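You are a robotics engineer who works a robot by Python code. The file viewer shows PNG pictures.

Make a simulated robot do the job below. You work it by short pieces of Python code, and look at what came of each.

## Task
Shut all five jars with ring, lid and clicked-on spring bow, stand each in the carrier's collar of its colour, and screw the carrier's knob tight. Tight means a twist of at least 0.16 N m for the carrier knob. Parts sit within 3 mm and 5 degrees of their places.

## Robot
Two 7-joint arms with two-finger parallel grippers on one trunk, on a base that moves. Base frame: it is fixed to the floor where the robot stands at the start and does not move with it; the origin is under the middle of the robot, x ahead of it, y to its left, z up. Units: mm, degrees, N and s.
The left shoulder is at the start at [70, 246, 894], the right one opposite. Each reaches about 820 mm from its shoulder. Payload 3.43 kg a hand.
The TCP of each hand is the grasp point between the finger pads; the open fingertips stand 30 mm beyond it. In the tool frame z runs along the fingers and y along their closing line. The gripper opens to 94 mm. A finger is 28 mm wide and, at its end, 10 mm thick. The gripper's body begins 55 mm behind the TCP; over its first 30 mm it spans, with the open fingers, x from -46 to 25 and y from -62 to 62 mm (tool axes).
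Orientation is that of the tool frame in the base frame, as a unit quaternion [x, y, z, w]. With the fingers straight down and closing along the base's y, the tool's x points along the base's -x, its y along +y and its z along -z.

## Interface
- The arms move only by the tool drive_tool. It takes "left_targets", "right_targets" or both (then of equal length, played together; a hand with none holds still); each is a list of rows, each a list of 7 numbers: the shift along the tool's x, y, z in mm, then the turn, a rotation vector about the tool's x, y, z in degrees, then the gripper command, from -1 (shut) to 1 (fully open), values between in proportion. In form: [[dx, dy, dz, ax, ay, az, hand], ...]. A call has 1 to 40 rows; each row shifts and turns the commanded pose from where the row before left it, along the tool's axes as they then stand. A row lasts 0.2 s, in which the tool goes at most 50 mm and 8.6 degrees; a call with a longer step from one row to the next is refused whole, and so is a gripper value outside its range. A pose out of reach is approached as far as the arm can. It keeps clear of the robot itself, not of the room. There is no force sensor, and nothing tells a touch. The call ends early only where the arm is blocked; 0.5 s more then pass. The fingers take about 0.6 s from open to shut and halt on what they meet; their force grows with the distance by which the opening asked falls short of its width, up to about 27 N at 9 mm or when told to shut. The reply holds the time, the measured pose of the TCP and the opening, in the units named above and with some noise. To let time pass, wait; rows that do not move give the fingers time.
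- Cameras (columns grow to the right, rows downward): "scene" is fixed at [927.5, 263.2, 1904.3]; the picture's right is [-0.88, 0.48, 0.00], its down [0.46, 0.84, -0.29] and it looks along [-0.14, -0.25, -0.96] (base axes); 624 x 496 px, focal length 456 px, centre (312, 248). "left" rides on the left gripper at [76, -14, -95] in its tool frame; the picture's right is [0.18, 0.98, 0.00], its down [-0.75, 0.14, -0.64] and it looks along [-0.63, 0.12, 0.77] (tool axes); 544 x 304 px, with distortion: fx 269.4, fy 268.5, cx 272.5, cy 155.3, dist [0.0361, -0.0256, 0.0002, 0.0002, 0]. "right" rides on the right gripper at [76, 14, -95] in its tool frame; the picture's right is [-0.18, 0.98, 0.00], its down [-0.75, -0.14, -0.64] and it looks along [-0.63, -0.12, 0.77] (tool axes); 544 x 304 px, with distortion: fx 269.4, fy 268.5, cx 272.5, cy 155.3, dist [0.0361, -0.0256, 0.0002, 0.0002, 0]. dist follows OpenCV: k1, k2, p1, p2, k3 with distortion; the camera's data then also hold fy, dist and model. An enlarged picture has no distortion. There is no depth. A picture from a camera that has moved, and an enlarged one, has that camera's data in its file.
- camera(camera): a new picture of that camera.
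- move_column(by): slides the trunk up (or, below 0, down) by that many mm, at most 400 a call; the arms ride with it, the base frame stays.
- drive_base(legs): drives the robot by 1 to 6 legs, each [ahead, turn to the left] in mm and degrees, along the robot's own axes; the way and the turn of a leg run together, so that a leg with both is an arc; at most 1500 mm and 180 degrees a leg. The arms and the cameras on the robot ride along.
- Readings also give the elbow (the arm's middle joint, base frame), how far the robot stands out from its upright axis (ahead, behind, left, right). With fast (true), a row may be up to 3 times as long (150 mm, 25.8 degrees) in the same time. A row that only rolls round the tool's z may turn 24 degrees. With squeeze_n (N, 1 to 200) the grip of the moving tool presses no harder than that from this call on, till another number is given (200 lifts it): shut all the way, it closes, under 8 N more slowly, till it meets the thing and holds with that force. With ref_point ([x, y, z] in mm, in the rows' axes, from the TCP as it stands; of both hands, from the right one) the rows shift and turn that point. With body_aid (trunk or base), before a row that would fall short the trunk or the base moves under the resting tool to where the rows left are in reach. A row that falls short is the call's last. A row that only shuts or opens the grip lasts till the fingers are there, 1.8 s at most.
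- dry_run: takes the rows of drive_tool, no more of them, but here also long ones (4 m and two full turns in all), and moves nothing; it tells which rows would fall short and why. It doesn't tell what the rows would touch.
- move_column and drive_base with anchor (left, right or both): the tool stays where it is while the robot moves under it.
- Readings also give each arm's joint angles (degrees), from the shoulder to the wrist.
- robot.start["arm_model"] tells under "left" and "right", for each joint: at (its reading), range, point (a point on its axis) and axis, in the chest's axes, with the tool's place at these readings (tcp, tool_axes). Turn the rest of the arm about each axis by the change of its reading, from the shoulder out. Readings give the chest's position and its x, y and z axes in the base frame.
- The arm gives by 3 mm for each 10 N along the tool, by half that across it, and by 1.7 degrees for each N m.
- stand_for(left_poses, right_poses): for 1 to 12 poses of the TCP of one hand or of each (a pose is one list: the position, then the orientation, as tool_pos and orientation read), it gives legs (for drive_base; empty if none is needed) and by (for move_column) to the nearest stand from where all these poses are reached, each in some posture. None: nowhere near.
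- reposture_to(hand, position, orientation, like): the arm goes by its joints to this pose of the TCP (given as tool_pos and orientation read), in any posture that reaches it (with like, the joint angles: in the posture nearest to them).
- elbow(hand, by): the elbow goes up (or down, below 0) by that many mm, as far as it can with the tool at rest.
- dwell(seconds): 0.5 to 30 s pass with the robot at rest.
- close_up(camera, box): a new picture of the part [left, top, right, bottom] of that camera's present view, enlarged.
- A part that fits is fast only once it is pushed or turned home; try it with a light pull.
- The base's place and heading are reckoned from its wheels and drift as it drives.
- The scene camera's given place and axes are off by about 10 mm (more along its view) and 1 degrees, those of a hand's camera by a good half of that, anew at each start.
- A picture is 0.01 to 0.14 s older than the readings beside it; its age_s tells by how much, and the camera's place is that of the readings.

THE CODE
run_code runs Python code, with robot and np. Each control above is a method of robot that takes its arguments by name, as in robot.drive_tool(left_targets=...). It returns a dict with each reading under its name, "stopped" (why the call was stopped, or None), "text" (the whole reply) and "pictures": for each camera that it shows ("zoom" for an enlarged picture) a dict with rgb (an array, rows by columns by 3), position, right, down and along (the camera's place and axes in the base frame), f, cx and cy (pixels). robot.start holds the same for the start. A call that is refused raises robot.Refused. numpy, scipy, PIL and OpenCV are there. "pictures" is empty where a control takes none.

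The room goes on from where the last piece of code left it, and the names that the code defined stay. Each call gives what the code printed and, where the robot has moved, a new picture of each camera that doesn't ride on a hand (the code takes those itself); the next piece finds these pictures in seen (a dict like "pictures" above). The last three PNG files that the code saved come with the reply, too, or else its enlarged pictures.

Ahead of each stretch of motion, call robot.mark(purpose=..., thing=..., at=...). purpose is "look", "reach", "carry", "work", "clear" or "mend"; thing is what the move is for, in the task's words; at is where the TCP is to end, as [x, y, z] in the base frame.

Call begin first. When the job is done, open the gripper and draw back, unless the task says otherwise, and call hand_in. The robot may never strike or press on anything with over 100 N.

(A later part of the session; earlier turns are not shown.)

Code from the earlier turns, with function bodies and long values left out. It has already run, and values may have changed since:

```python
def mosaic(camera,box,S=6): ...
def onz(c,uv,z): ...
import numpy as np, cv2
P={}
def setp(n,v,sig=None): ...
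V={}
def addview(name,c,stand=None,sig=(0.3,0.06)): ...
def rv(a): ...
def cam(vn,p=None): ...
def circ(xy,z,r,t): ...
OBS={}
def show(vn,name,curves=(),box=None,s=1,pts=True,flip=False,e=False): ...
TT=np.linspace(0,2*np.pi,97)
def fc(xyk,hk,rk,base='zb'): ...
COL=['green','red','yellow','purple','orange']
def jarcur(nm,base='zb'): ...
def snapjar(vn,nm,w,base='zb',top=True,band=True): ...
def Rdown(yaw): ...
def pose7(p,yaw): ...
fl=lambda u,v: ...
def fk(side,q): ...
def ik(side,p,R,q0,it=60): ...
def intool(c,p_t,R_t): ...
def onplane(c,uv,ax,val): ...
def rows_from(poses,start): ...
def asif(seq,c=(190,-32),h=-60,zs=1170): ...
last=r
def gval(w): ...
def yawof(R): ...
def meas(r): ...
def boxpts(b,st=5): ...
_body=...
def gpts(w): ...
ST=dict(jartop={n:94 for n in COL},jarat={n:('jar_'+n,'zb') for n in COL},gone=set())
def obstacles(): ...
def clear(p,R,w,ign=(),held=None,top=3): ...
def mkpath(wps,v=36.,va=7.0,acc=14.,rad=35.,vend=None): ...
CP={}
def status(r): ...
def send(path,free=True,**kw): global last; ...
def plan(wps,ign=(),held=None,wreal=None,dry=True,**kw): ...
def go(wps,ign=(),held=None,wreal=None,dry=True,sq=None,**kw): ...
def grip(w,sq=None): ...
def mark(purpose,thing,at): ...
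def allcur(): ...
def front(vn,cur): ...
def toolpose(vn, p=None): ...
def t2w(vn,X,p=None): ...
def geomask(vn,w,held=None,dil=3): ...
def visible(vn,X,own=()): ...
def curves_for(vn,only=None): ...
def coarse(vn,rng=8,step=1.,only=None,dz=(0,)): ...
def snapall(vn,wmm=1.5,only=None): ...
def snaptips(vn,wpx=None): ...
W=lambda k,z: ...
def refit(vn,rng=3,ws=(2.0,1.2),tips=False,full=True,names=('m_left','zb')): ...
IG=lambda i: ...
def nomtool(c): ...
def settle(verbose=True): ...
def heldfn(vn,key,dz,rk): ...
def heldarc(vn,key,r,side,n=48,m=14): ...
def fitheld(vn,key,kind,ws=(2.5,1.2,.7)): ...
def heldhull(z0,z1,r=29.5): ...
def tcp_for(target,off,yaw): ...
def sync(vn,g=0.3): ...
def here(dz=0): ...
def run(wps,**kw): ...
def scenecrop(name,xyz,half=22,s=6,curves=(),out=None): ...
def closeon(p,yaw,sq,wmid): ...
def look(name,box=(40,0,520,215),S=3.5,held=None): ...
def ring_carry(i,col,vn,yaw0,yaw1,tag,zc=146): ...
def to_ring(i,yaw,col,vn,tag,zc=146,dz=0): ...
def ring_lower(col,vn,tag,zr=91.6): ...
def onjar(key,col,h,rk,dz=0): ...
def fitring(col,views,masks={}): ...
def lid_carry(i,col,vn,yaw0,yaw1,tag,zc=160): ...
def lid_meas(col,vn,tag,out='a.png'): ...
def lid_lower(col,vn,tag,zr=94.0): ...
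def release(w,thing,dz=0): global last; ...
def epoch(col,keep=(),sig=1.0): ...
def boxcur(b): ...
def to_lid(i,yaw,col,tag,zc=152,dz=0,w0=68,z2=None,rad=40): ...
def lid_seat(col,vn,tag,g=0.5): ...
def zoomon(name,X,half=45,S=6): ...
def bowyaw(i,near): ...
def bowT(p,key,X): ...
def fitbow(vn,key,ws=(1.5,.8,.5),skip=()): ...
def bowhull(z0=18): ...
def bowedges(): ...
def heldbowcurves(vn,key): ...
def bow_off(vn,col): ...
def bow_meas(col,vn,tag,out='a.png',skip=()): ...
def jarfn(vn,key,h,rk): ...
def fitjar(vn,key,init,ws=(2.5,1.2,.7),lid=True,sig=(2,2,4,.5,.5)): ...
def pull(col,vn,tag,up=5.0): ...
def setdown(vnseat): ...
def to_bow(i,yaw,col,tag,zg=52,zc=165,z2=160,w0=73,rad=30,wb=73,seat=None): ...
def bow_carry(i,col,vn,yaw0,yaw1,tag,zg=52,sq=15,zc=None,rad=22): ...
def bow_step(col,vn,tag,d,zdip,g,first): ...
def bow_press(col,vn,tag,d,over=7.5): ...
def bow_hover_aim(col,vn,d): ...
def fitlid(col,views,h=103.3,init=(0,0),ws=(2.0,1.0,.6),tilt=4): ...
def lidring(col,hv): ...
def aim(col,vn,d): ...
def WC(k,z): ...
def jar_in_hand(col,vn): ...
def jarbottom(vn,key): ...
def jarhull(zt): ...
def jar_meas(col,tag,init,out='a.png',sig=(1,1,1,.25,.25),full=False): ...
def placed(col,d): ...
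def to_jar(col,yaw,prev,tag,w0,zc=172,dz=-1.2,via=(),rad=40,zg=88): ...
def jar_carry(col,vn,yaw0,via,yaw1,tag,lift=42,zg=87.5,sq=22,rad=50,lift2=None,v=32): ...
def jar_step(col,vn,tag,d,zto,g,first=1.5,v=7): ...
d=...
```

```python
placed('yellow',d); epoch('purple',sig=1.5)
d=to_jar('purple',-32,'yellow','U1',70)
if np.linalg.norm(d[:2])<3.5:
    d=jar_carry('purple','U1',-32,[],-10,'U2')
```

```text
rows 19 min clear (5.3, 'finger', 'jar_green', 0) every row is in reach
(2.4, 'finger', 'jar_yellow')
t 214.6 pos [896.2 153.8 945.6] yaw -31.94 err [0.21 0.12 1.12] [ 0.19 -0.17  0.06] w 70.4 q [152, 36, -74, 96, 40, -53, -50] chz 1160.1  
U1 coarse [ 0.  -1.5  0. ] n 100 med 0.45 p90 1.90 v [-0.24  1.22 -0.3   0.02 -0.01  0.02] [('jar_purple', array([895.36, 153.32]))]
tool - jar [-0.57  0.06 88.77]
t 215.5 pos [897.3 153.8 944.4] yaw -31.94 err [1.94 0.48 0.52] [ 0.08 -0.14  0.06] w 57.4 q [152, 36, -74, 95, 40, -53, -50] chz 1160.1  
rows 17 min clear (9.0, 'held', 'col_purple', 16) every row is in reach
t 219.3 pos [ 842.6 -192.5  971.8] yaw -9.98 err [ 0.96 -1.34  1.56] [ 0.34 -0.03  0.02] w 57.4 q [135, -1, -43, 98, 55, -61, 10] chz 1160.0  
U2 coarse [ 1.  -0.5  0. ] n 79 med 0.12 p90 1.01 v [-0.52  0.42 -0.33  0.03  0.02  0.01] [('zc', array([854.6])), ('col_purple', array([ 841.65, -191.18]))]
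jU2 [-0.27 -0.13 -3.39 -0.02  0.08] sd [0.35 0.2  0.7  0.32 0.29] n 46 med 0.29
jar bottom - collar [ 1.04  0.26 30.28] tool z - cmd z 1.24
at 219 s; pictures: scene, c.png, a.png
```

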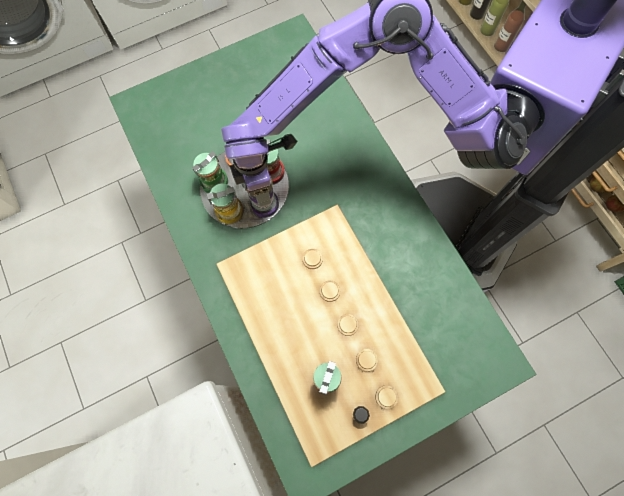

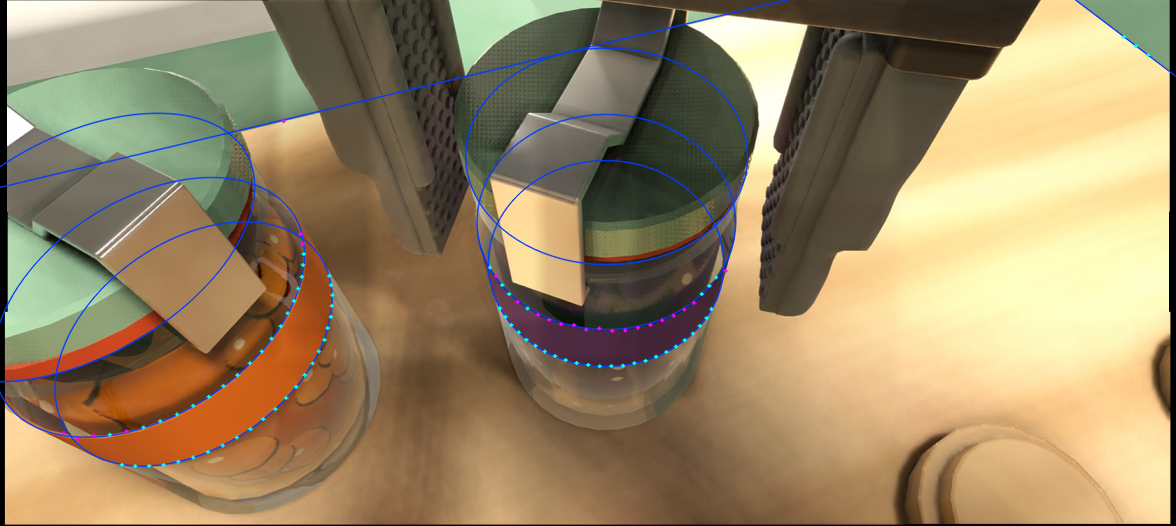

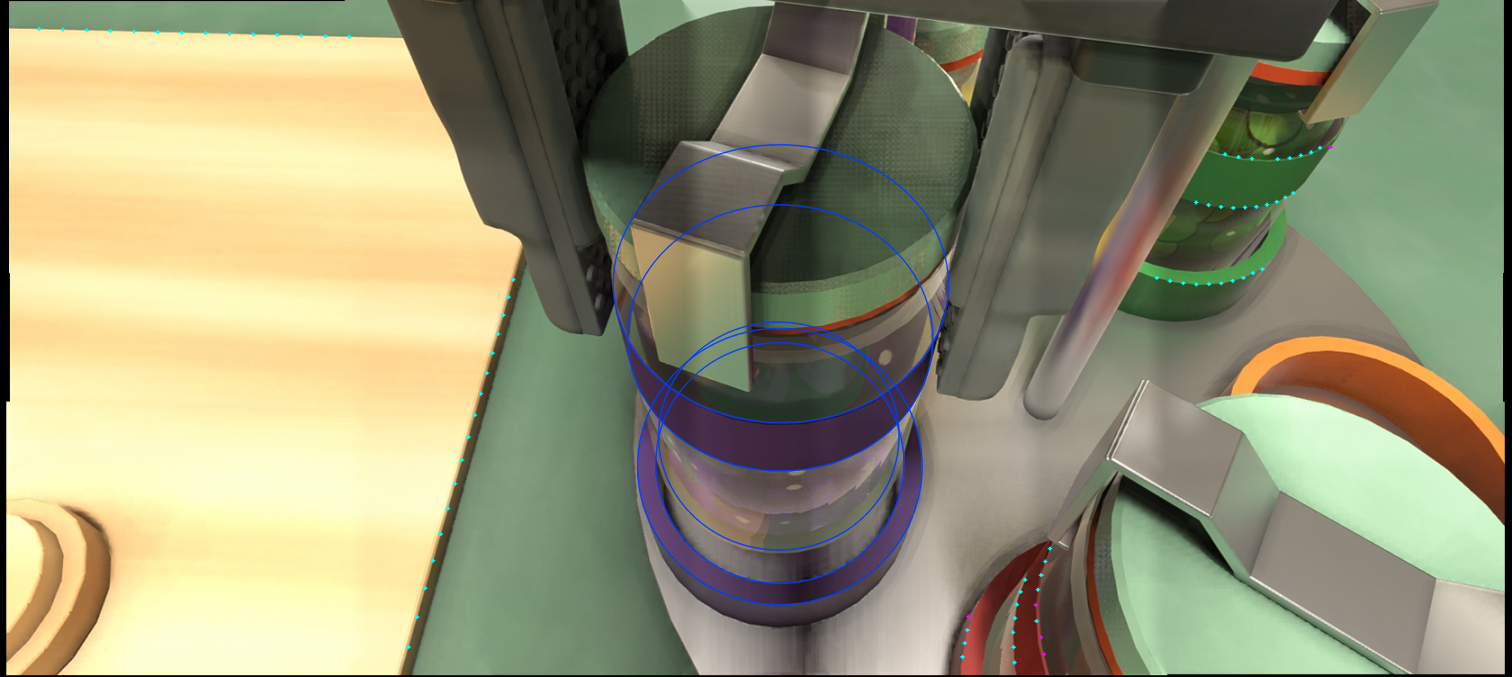

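```python
R,t=toolpose('H4')
def boxcur(b,R,t):
    c=np.array([[x,y,z] for x in b[:2] for y in b[2:4] for z in b[4:]],float)
    return [t+c[[i,j]]@R.T for i in range(8) for j in range(i) if bin(i^j).count('1')==1]
show('Sc','a.png',boxcur([-25,25,-51,51,-85,-55],R,t)+boxcur([-46,-20,-24,24,-85,-55],R,t),s=2);
R,t=toolpose('U2'); print('post in tool',R.T@(WC('car',156)-t))
scenecrop('Sc2',t+[0,0,60],half=36,s=6)
show('Sc2','b.png',boxcur([-25,25,-51,51,-85,-55],R,t)+boxcur([-46,-20,-24,24,-85,-55],R,t)+[[WC('car',100),WC('car',156)]],s=2.3);
```

```text
post in tool [-33.62 -66.86 -39.57]
at 219 s; pictures: a.png, b.png
```

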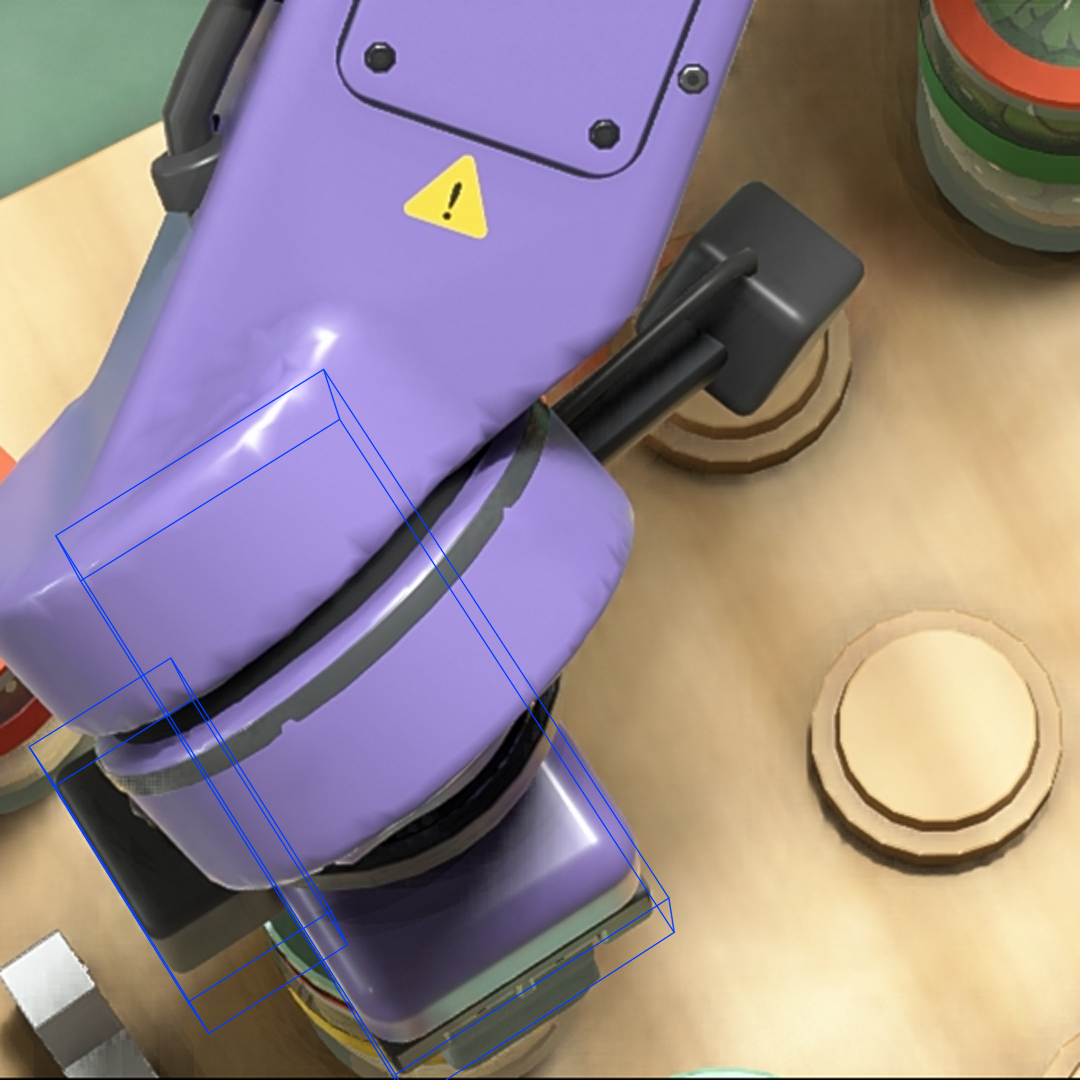

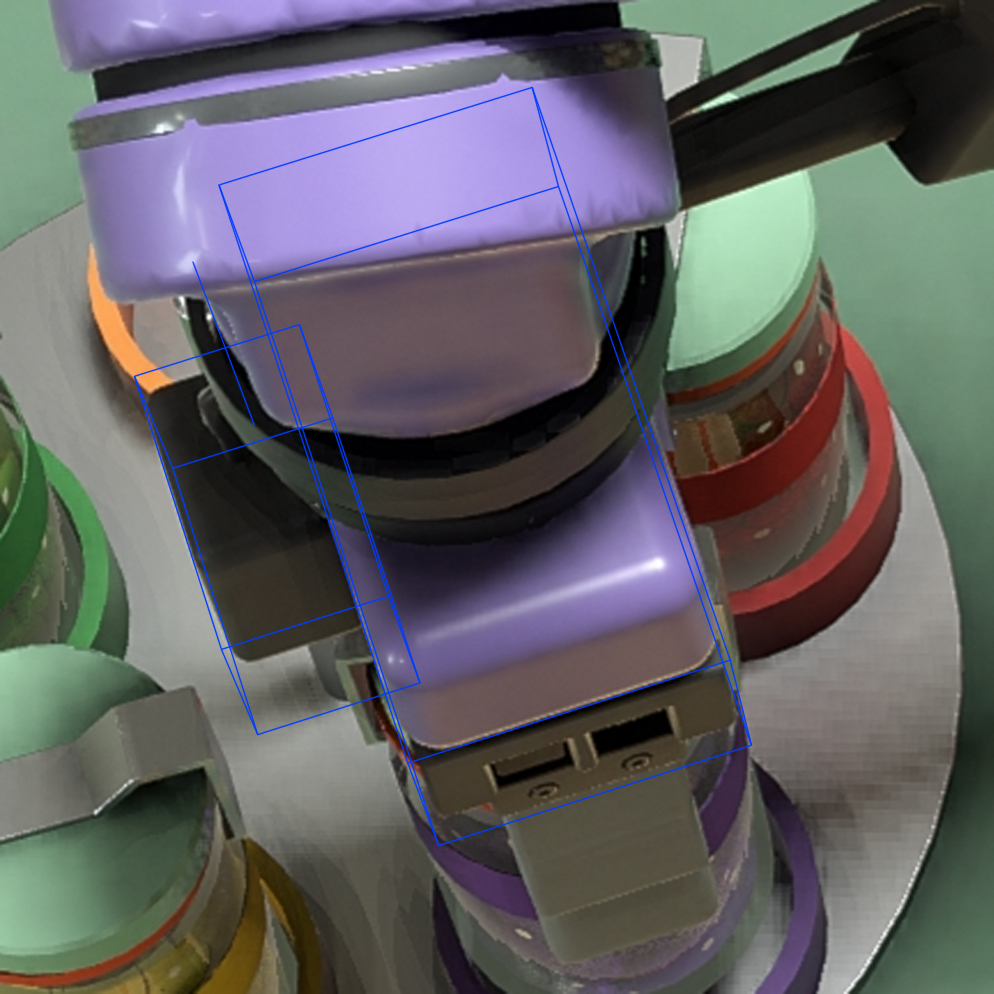

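```python
_body['body']=np.vstack([boxpts([-25,25,-51,51,-85,-55],6),boxpts([-36,-20,-40,40,-85,-55],6),boxpts([-46,-20,-26,26,-85,-55],6)])
_fin=np.vstack([boxpts([-14,14,0,10,2,30],4),boxpts([-14,14,0,16,-70,2],5)])
d=jar_step('purple','U2','U3',d,15,.6)
if np.linalg.norm(d[:2])<2 and d[2]<17: d=jar_step('purple','U3','U4',d,-2.0,.5)
```

```text
rows 4 min clear (11.0, 'finger', 'jar_red', 0) every row is in reach
t 220.7 pos [ 841.2 -191.5  955.8] yaw -9.87 err [-0.96 -0.07 -0.4 ] [-0.12 -0.1   0.11] w 57.4 q [133, 0, -42, 99, 55, -58, 8] chz 1160.0  
U3 coarse [-0.5 -1.   0. ] n 64 med 0.19 p90 1.70 v [ 0.63  0.92 -0.28  0.02 -0.01  0.02] [('zc', array([854.6])), ('col_purple', array([ 841.65, -191.18]))]
jU3 [-0.27 -0.13 -3.4  -0.02  0.09] sd [0.19 0.13 0.42 0.18 0.17] n 46 med 0.29
jar bottom - collar [ 0.74  0.11 13.67] tool z - cmd z -1.35
rows 4 min clear (11.4, 'finger', 'jar_red', 0) every row is in reach
t 222.0 pos [ 841.6 -192.1  941.9] yaw -10.10 err [-0.26 -1.59  2.71] [-0.02 -0.23 -0.16] w 57.4 q [131, 0, -42, 99, 57, -57, 6] chz 1159.2  
U4 coarse [-0.5 -0.5  0. ] n 55 med 0.22 p90 1.91 v [ 0.21  0.46  0.33 -0.02 -0.03 -0.01] [('zc', array([854.6])), ('col_purple', array([ 841.65, -191.18]))]
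jU4 [-0.29 -0.15 -3.45 -0.03  0.14] sd [0.19 0.13 0.42 0.18 0.17] n 46 med 0.29
jar bottom - collar [-0.1   0.5   0.27] tool z - cmd z 2.23
at 222 s; pictures: scene, a.png
```

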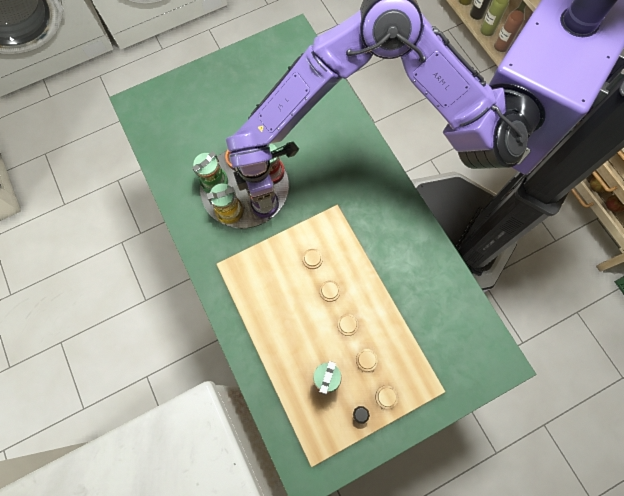

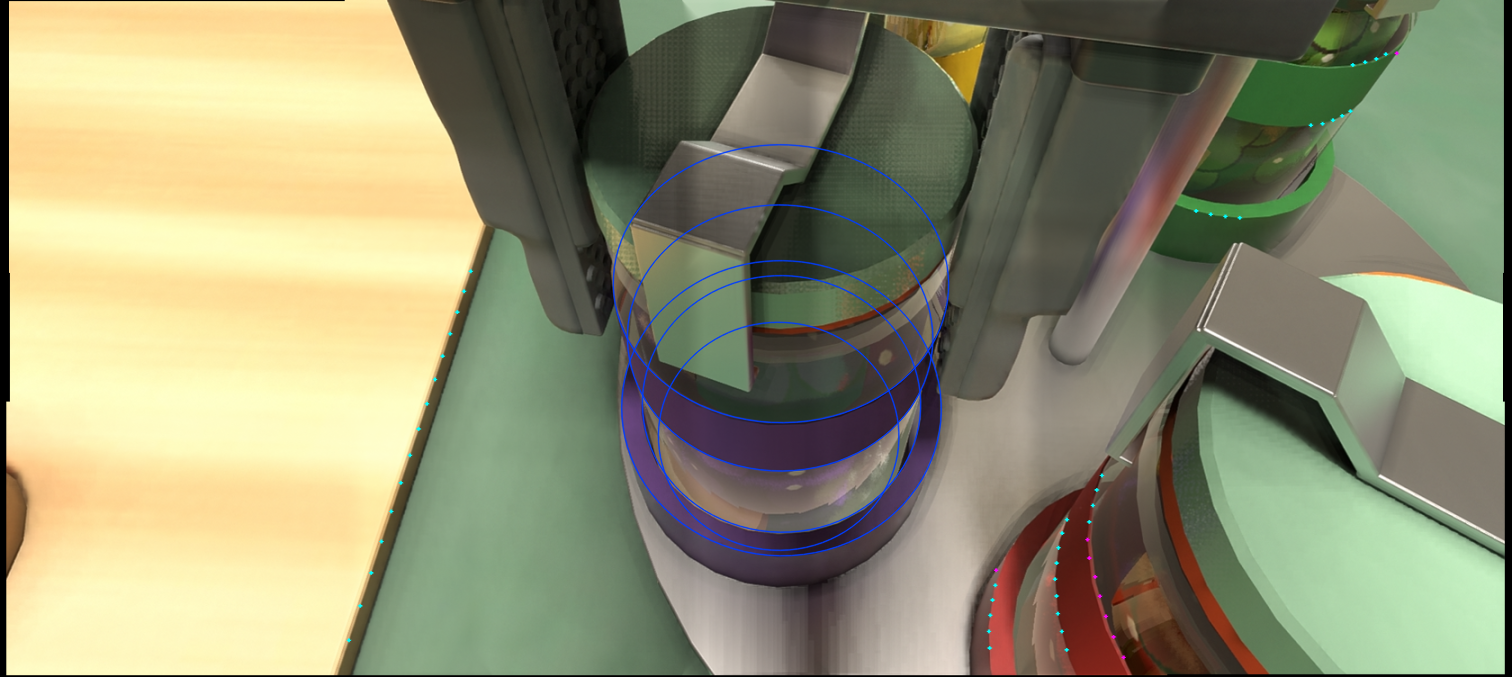

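```python
placed('purple',d)
d=to_jar('orange',26,'purple','X1',70)
def jar_carry2(col,vn,yaw0,wp,yaw1,tag,zg=87.5,sq=22,rad=50,v=34):
    sync(vn); closeon(W('jar_'+col,zg),yaw0,sq,63)
    assert 52<last['left_grip_width']<59
    zt=zg-0.8; jr=np.array([0,0,zt-90,0,0.]); zc_=P['zc'][0]; pj=P['jar_'+col].copy()
    epoch(col); ST['heldjar']={col}; ST['jarat'][col]=('away','zb')
    mark('carry','jar',WC('col_'+col,zt))
    wps=[(np.r_[pj,zc_+zt+45],yaw0,0)]+[([x,y,zc_+zt+z],yw,0) for x,y,z,yw in wp]+[(WC('col_'+col,zt+138),yaw1,0),(WC('col_'+col,zt+29),yaw1,0)]
    run(wps,held=(29,zt),wreal=57,v=v,va=6.5,acc=9,rad=rad)
    return jar_meas(col,tag,jr,sig=(1.5,.7,1,.4,.4),full=True)
if np.linalg.norm(d[:2])<3.5:
    d=jar_carry2('orange','X1',26,[(815,-100,138,6),(798,-285,138,-4)],-6,'X2',rad=30)
```

```text
rows 21 min clear (6.3, 'finger', 'jar_red', 0) every row is in reach
(2.1, 'finger', 'jar_purple')
t 227.5 pos [910.1 246.1 946.5] yaw 25.88 err [-0.02 -0.8   2.07] [-0.22 -0.05 -0.12] w 70.3 q [150, 47, -85, 82, 50, -64, -2] chz 1159.3  
X1 coarse [1. 0. 0.] n 67 med 0.36 p90 1.80 v [-0.67  0.24  0.06 -0.01  0.    0.02] [('jar_orange', array([910.66, 247.12]))]
tool - jar [-0.89 -1.69 89.48]
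t 228.4 pos [910.4 246.4 945.5] yaw 25.88 err [-0.26 -0.72  1.56] [ 0.14 -0.09 -0.12] w 57.1 q [150, 47, -85, 82, 50, -63, -2] chz 1159.3  
rows 28 min clear (9.0, 'held', 'col_orange', 27) every row is in reach
t 234.5 pos [ 838.4 -336.4  972.3] yaw -6.31 err [-2.14 -0.66  2.  ] [-0.46 -0.09 -0.31] w 54.8 q [123, -4, -36, 74, 57, -72, 37] chz 1160.8  
X2 coarse [-1.  1.  0.] n 45 med 0.23 p90 4.56 v [ 0.57 -0.79  0.09 -0.02 -0.03 -0.04] [('zc', array([854.59])), ('col_orange', array([ 840.52, -335.71]))]
jX2 [ 0.87 -0.03 -2.55 -0.08 -0.06] sd [0.38 0.23 0.83 0.35 0.33] n 35 med 1.28
jar bottom - collar [-3.17 -0.25 30.07] tool z - cmd z 1.81
at 234 s; pictures: scene, c.png, a.png
```

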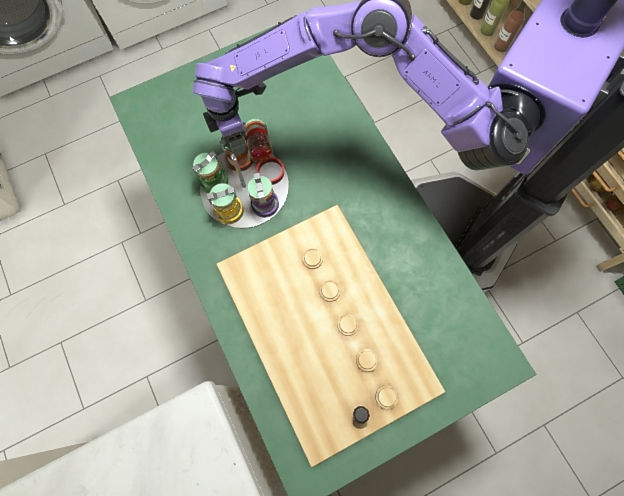

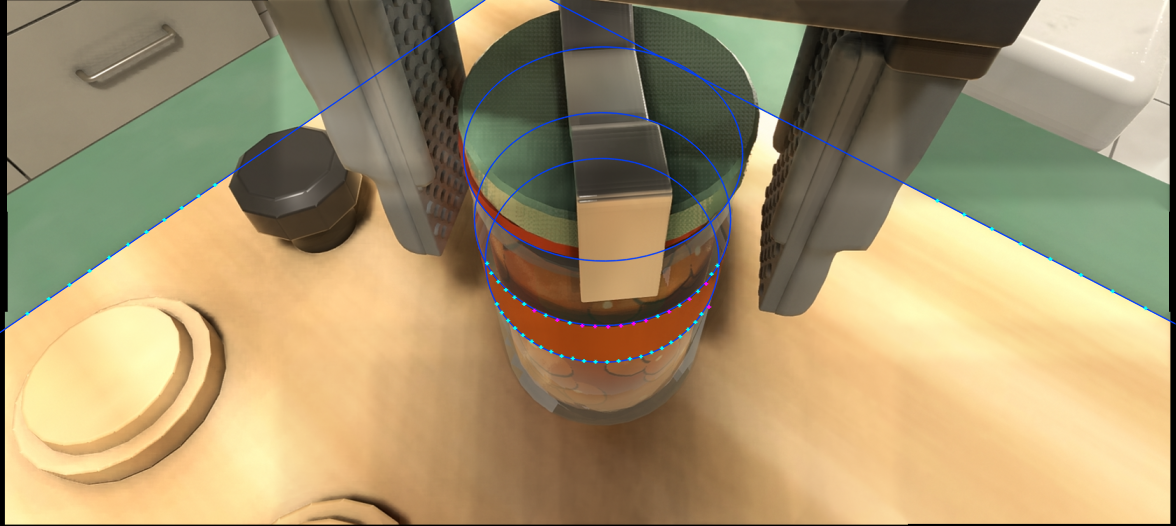

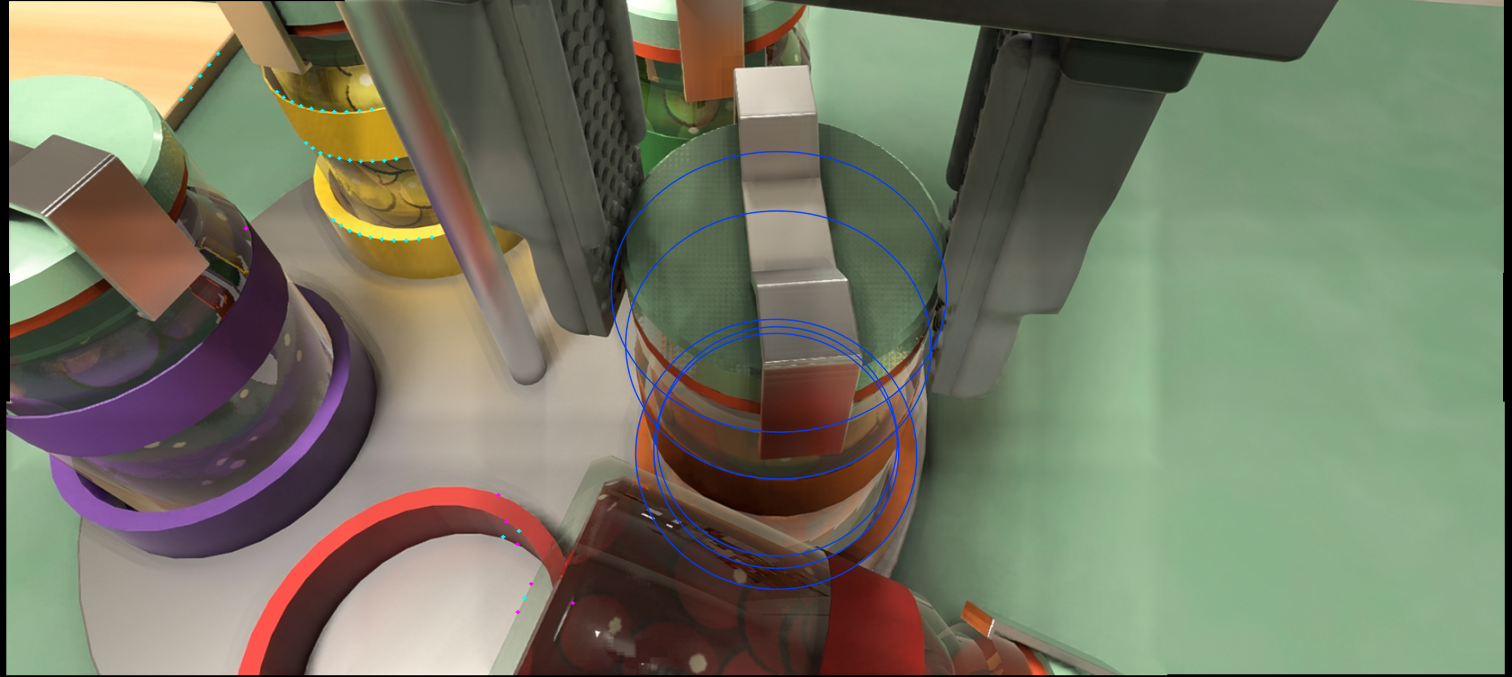

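```python
for k in [k for k in OBS if k[0]=='X2']: del OBS[k]
scenecrop('Sm',WC('col_red',40)+[10,-30,0],half=42,s=6); show('Sm','a.png',[],s=2.4)
look('X3',box=(0,0,544,230),S=3.2); show('X3','b.png',[],flip=True,pts=False)
print(last['text'])
```

```text
t: 234.5
left_tool_pos: [838.4, -336.4, 972.3]
left_orientation: [0.055, 0.998, -0.004, 0.001]
left_grip_width: 54.8
left_joint angles: [123.4, -3.8, -36.5, 74.0, 57.2, -72.2, 37.1]
left_elbow: [566.4, -196.4, 1301.7]
right_tool_pos: [225.3, -444.3, 1391.3]
right_orientation: [0.517, 0.856, 0.0, 0.001]
right_grip_width: 93.8
right_joint angles: [169.6, 22.6, 46.6, 74.7, 35.0, -147.8, 96.2]
right_elbow: [-35.3, -301.7, 1426.8]
left joints allow a turn about the tool's z of: [260.0, -140.0]
trunk travel left (down, up): [-741.0, 99.0]
robot x, y, heading: [196.4, -22.6, -62.6]
stands out: [629.0, 272.0, 478.0, 418.0]
chest position: [196.6, -21.5, 1160.8]
chest axes: [[0.4637, -0.886, 0.0003], [0.886, 0.4637, 0.0004], [-0.0005, 0.0001, 1.0]]
at 234 s; pictures: a.png, b.png
```

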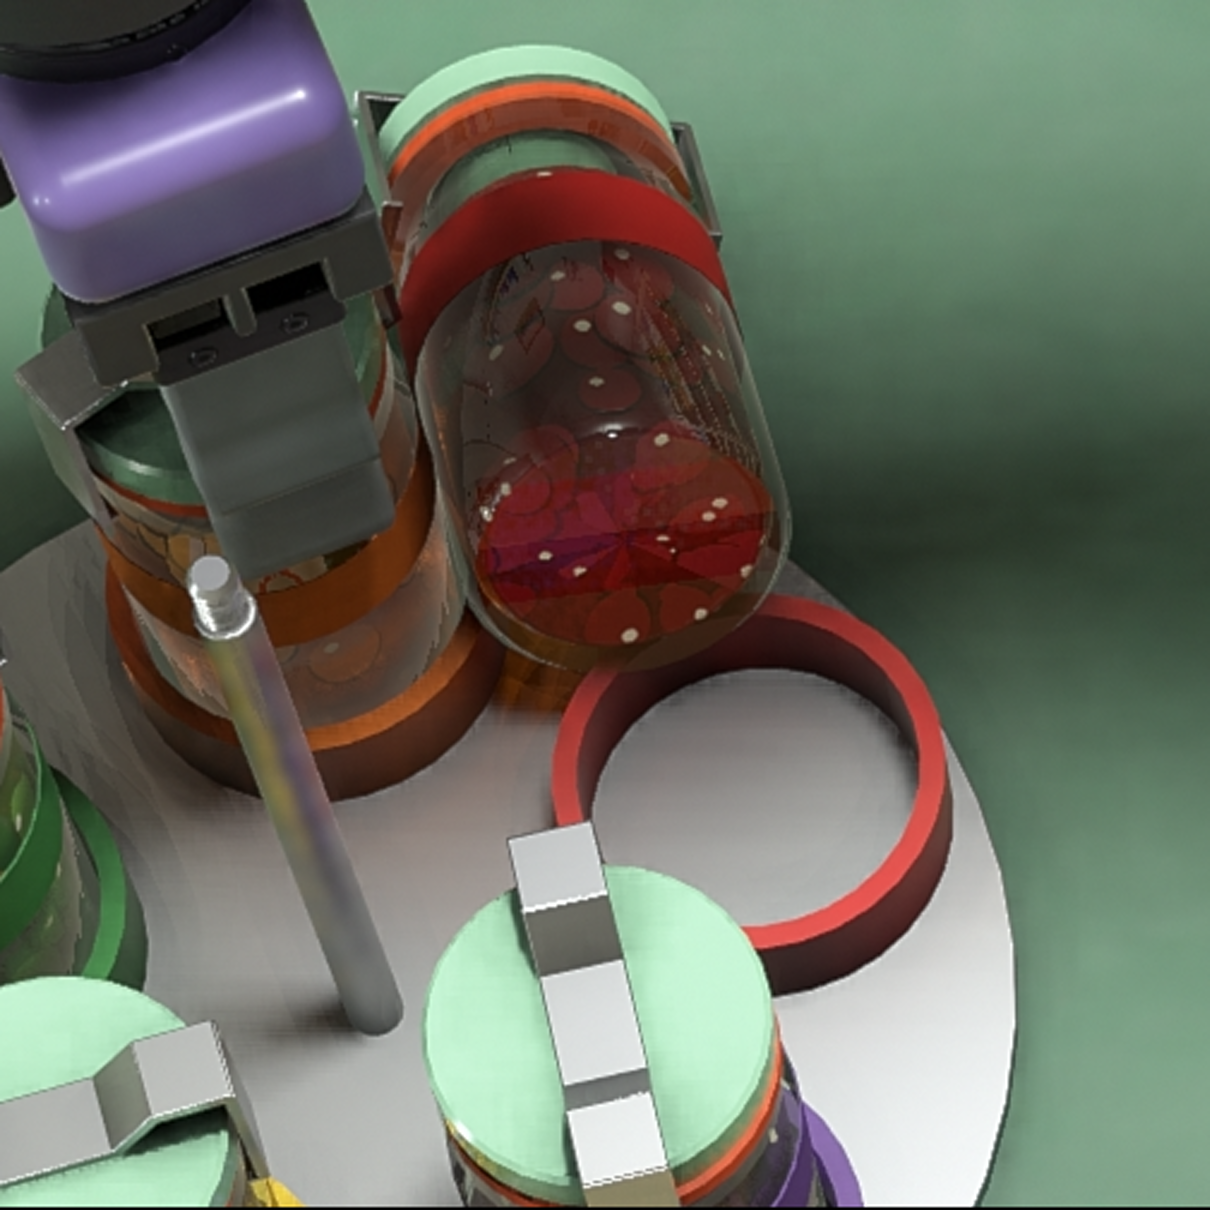

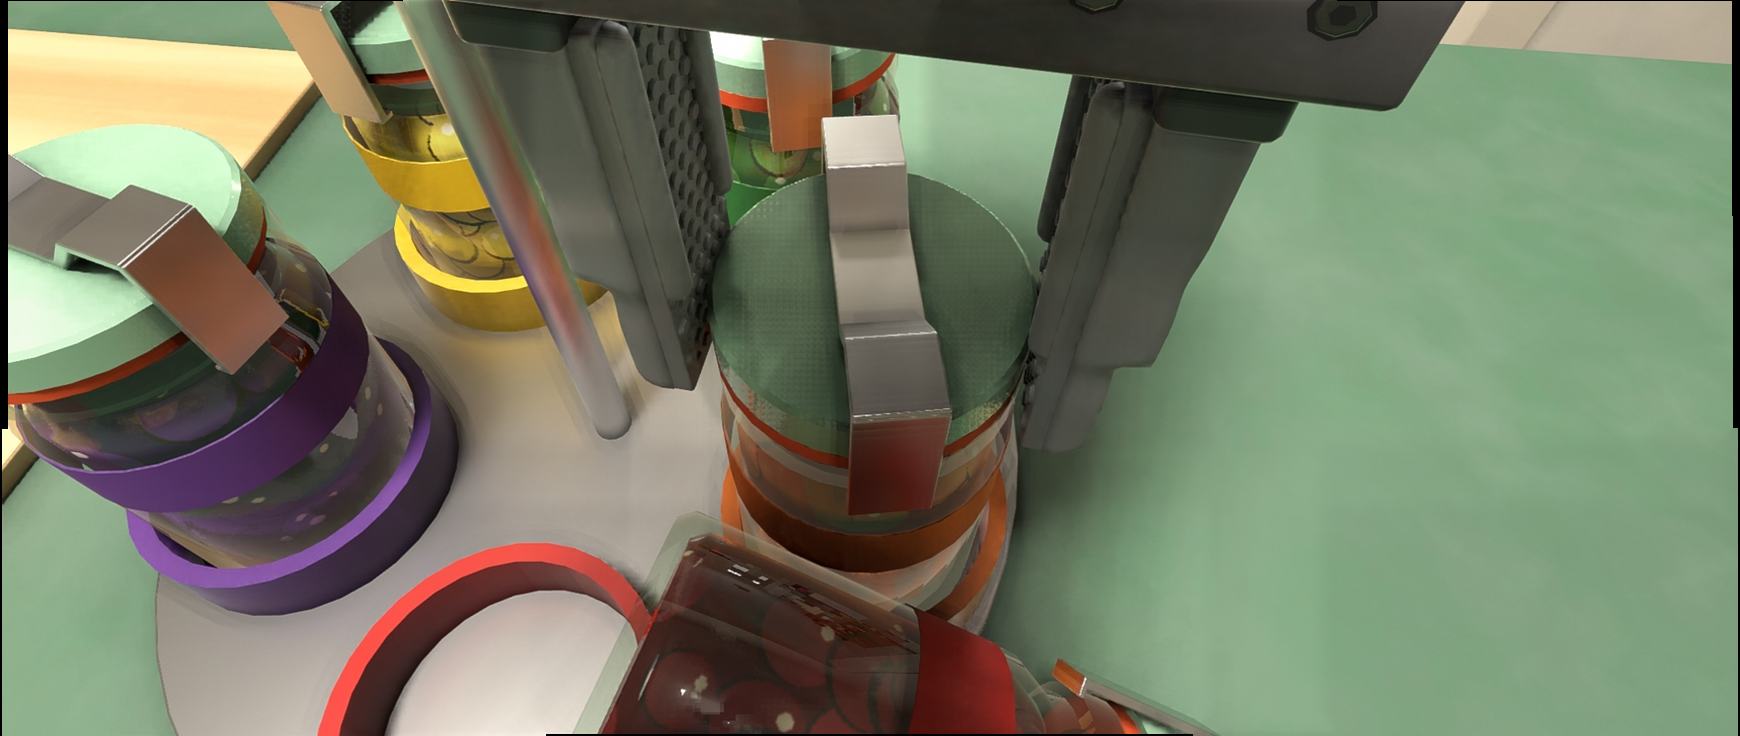

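```python
# has the carrier moved? check collars in the new scene picture
Sall=mosaic('scene',[190,105,310,235],6); addview('Sm2',Sall)
cur=[fc('col_'+n,h,r_,'zc')(P,TT) for n in COL for h,r_ in[('h_col','r_col'),('h_col','ri_col')]]+[fc('car','h0','r_plate','zc')(P,TT),[WC('car',0),WC('car',156)]]
show('Sm2','a.png',cur,s=1.7)
ST['jarat']['red']=('away','zb'); ST['heldjar']={'orange','red'}
for vn in('X2','X3'):
    P['v_'+vn][:]=0; V[vn]['occ']=geomask(vn,54.8,jarhull(23))
    refit(vn,full=False,names=())
    V[vn]['occ']=geomask(vn,54.8)
best=[]
for z in np.arange(16,34,2.):
    try:
        cur=fitjar('X3','jX3',[0,0,z,0,0],ws=(1.2,.8),lid=True,sig=(2,1,2,1,2))
    except Exception as e: print(z,e)
```

```text
X2 coarse [-1.   0.5  0. ] n 87 med 0.43 p90 3.28 v [ 0.71 -0.84  0.1  -0.03 -0.02 -0.02] []
X3 coarse [-1.   0.5  0. ] n 106 med 0.38 p90 3.23 v [ 0.69 -0.82  0.14 -0.03 -0.01 -0.03] []
jX3 [-0.05 -0.23 18.86 -0.83 -0.6 ] sd [0.21 0.19 0.43 0.33 0.2 ] n 63 med 0.63
jX3 [-0.23 -0.23 19.47 -0.92 -0.62] sd [0.3  0.16 0.7  0.27 0.19] n 66 med 0.66
jX3 [-0.57 -0.17 20.35 -0.93 -0.52] sd [0.21 0.16 0.44 0.26 0.18] n 66 med 0.57
jX3 [-1.99  0.34 25.27  0.4  -0.24] sd [0.22 0.13 0.41 0.25 0.24] n 62 med 1.54
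jX3 [ 0.1   0.02 23.85 -0.82  1.11] sd [0.18 0.13 0.31 0.25 0.2 ] n 49 med 0.94
jX3 [ 1.02  0.32 23.32  0.66  0.01] sd [0.21 0.13 0.37 0.24 0.22] n 47 med 0.77
jX3 [ 0.84 -0.4  26.96 -1.05 -1.3 ] sd [0.48 0.17 1.25 0.27 0.24] n 40 med 1.29
jX3 [-0.18 -0.51 30.45 -0.15  0.07] sd [0.54 0.17 1.45 0.26 0.28] n 35 med 1.10
jX3 [-0.42 -0.27 31.12 -0.83  0.18] sd [0.53 0.17 1.39 0.26 0.26] n 42 med 1.16
at 234 s; pictures: a.png
```

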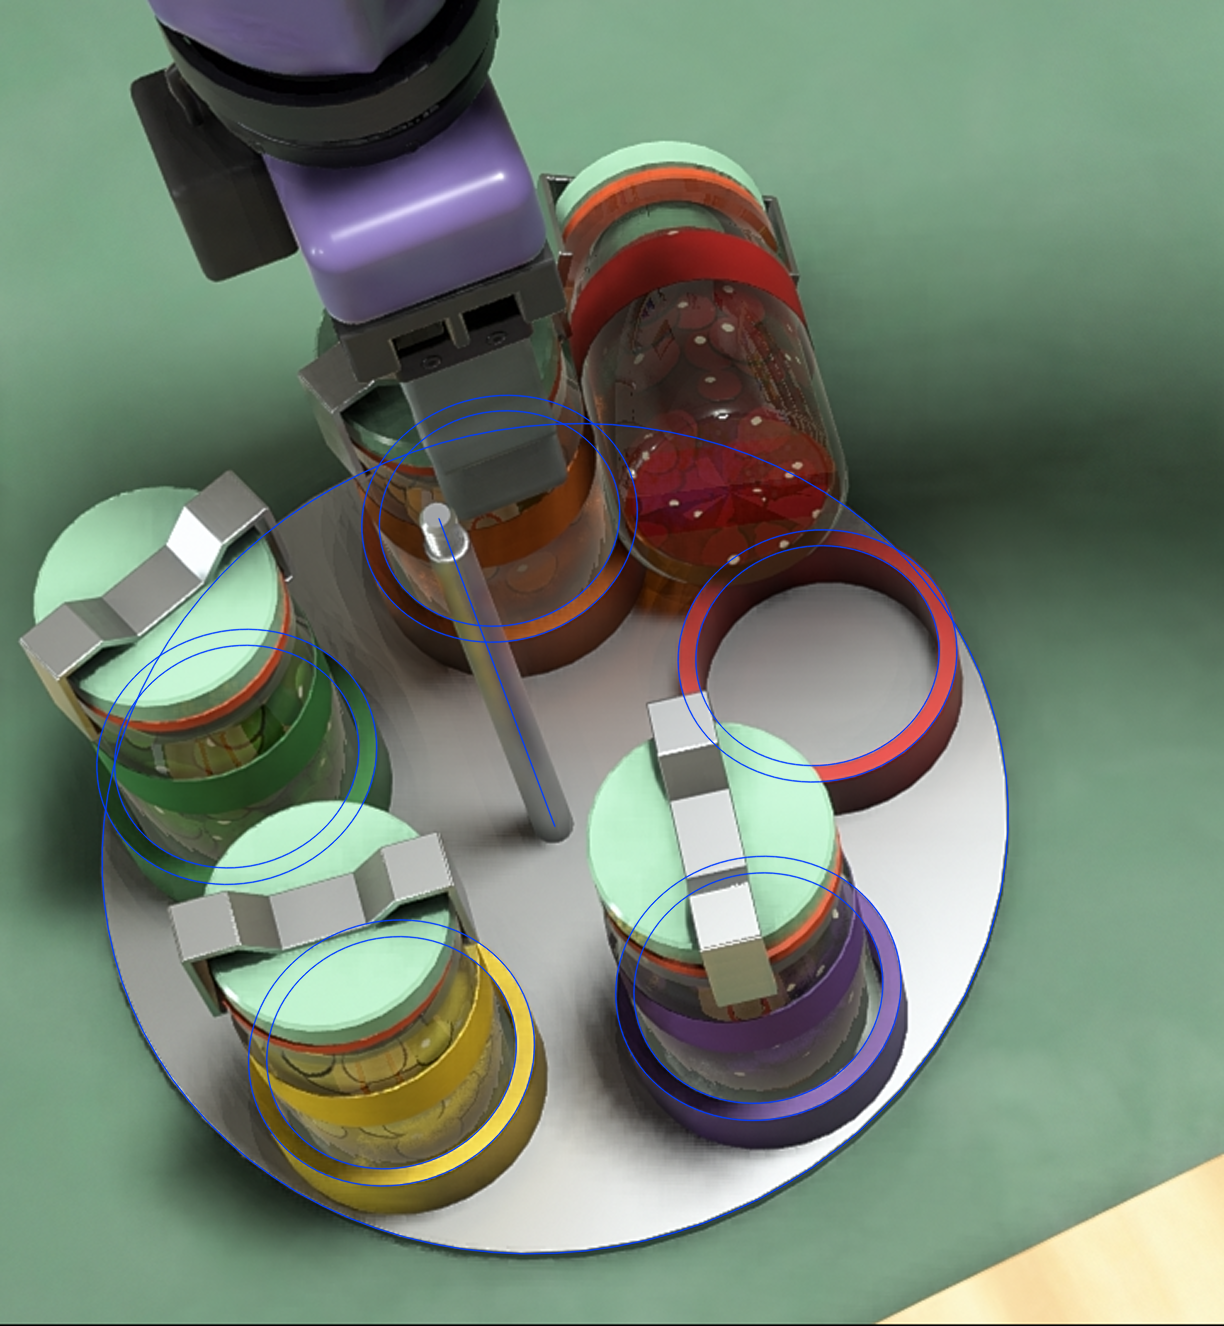

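```python
cur=fitjar('X3','jX3',[0,0,19.5,-.8,-.6],ws=(1.2,.8,.6),lid=True,sig=(2,1,2,1,2))
d=jarbottom('X3','jX3')-WC('col_orange',0); print('orange bottom - collar',d)
# lying jar: bottom centre, azimuth and elevation of its axis, roll of the bow
def lyR(q):
    az,el=np.radians(q[3:5]); a=np.array([np.cos(az)*np.cos(el),np.sin(az)*np.cos(el),np.sin(el)]); h=np.array([-np.sin(az),np.cos(az),0]); u=np.cross(a,h)
    return np.stack([h,u,a],1)
def lycirc(key,h,r_): return lambda p,t:circ([0,0],h,r_,t)@lyR(p[key]).T+p[key][:3]
def lybow(key,p=None):
    p=P if p is None else p
    q=p[key]; L,w,H,s1,s2,dd=P['bowg']; top=113.6; pr=[(-L,top-31.2),(-L,top),(-s1,top),(-s2,top-dd),(s2,top-dd),(s1,top),(L,top),(L,top-31.2)]
    C=[[[u,s*w,z] for u,z in pr] for s in(-1,1)]+[[[u,s*w,z] for s in(-1,1)] for u,z in pr]
    return [np.array(c)@(lyR(q)@rv([0,0,q[5]])).T+q[:3] for c in C]
LY=[(3,28),(47.8,28.9),(66.4,28.9),(90,27.9),(94,27.9),(102,27.9)]
def lycur(key): return [lycirc(key,h,r_)(P,TT) for h,r_ in LY]+lybow(key)
cS=cam('Sm2'); b=onz(cS,(733/1.7,497/1.7),P['zc'][0]+45); t_=onz(cS,(666/1.7,225/1.7),P['zc'][0]+24); print(b,t_)
dv=t_-b; setp('ly',np.r_[b,np.degrees(np.arctan2(dv[1],dv[0])),np.degrees(np.arcsin(dv[2]/np.linalg.norm(dv))),0],[20,20,20,20,20,30]); print(P['ly'],np.linalg.norm(dv))
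show('Sm','a.png',lycur('ly'),s=2.2,pts=False); show('X3','b.png',lycur('ly')+cur,flip=True,pts=False,box=(400,0,1400,500),s=1.5);
```

```text
jX3 [-0.94 -0.21 21.15 -1.13 -0.33] sd [0.24 0.16 0.54 0.26 0.18] n 65 med 0.56
orange bottom - collar [-0.69  0.62  6.41]
[ 790.66 -298.23  899.59] [ 767.54 -387.17  878.59]
[ 790.66 -298.23  899.59 -104.57  -12.87    0.  ] 94.2697151470381
at 234 s; pictures: a.png, b.png
```

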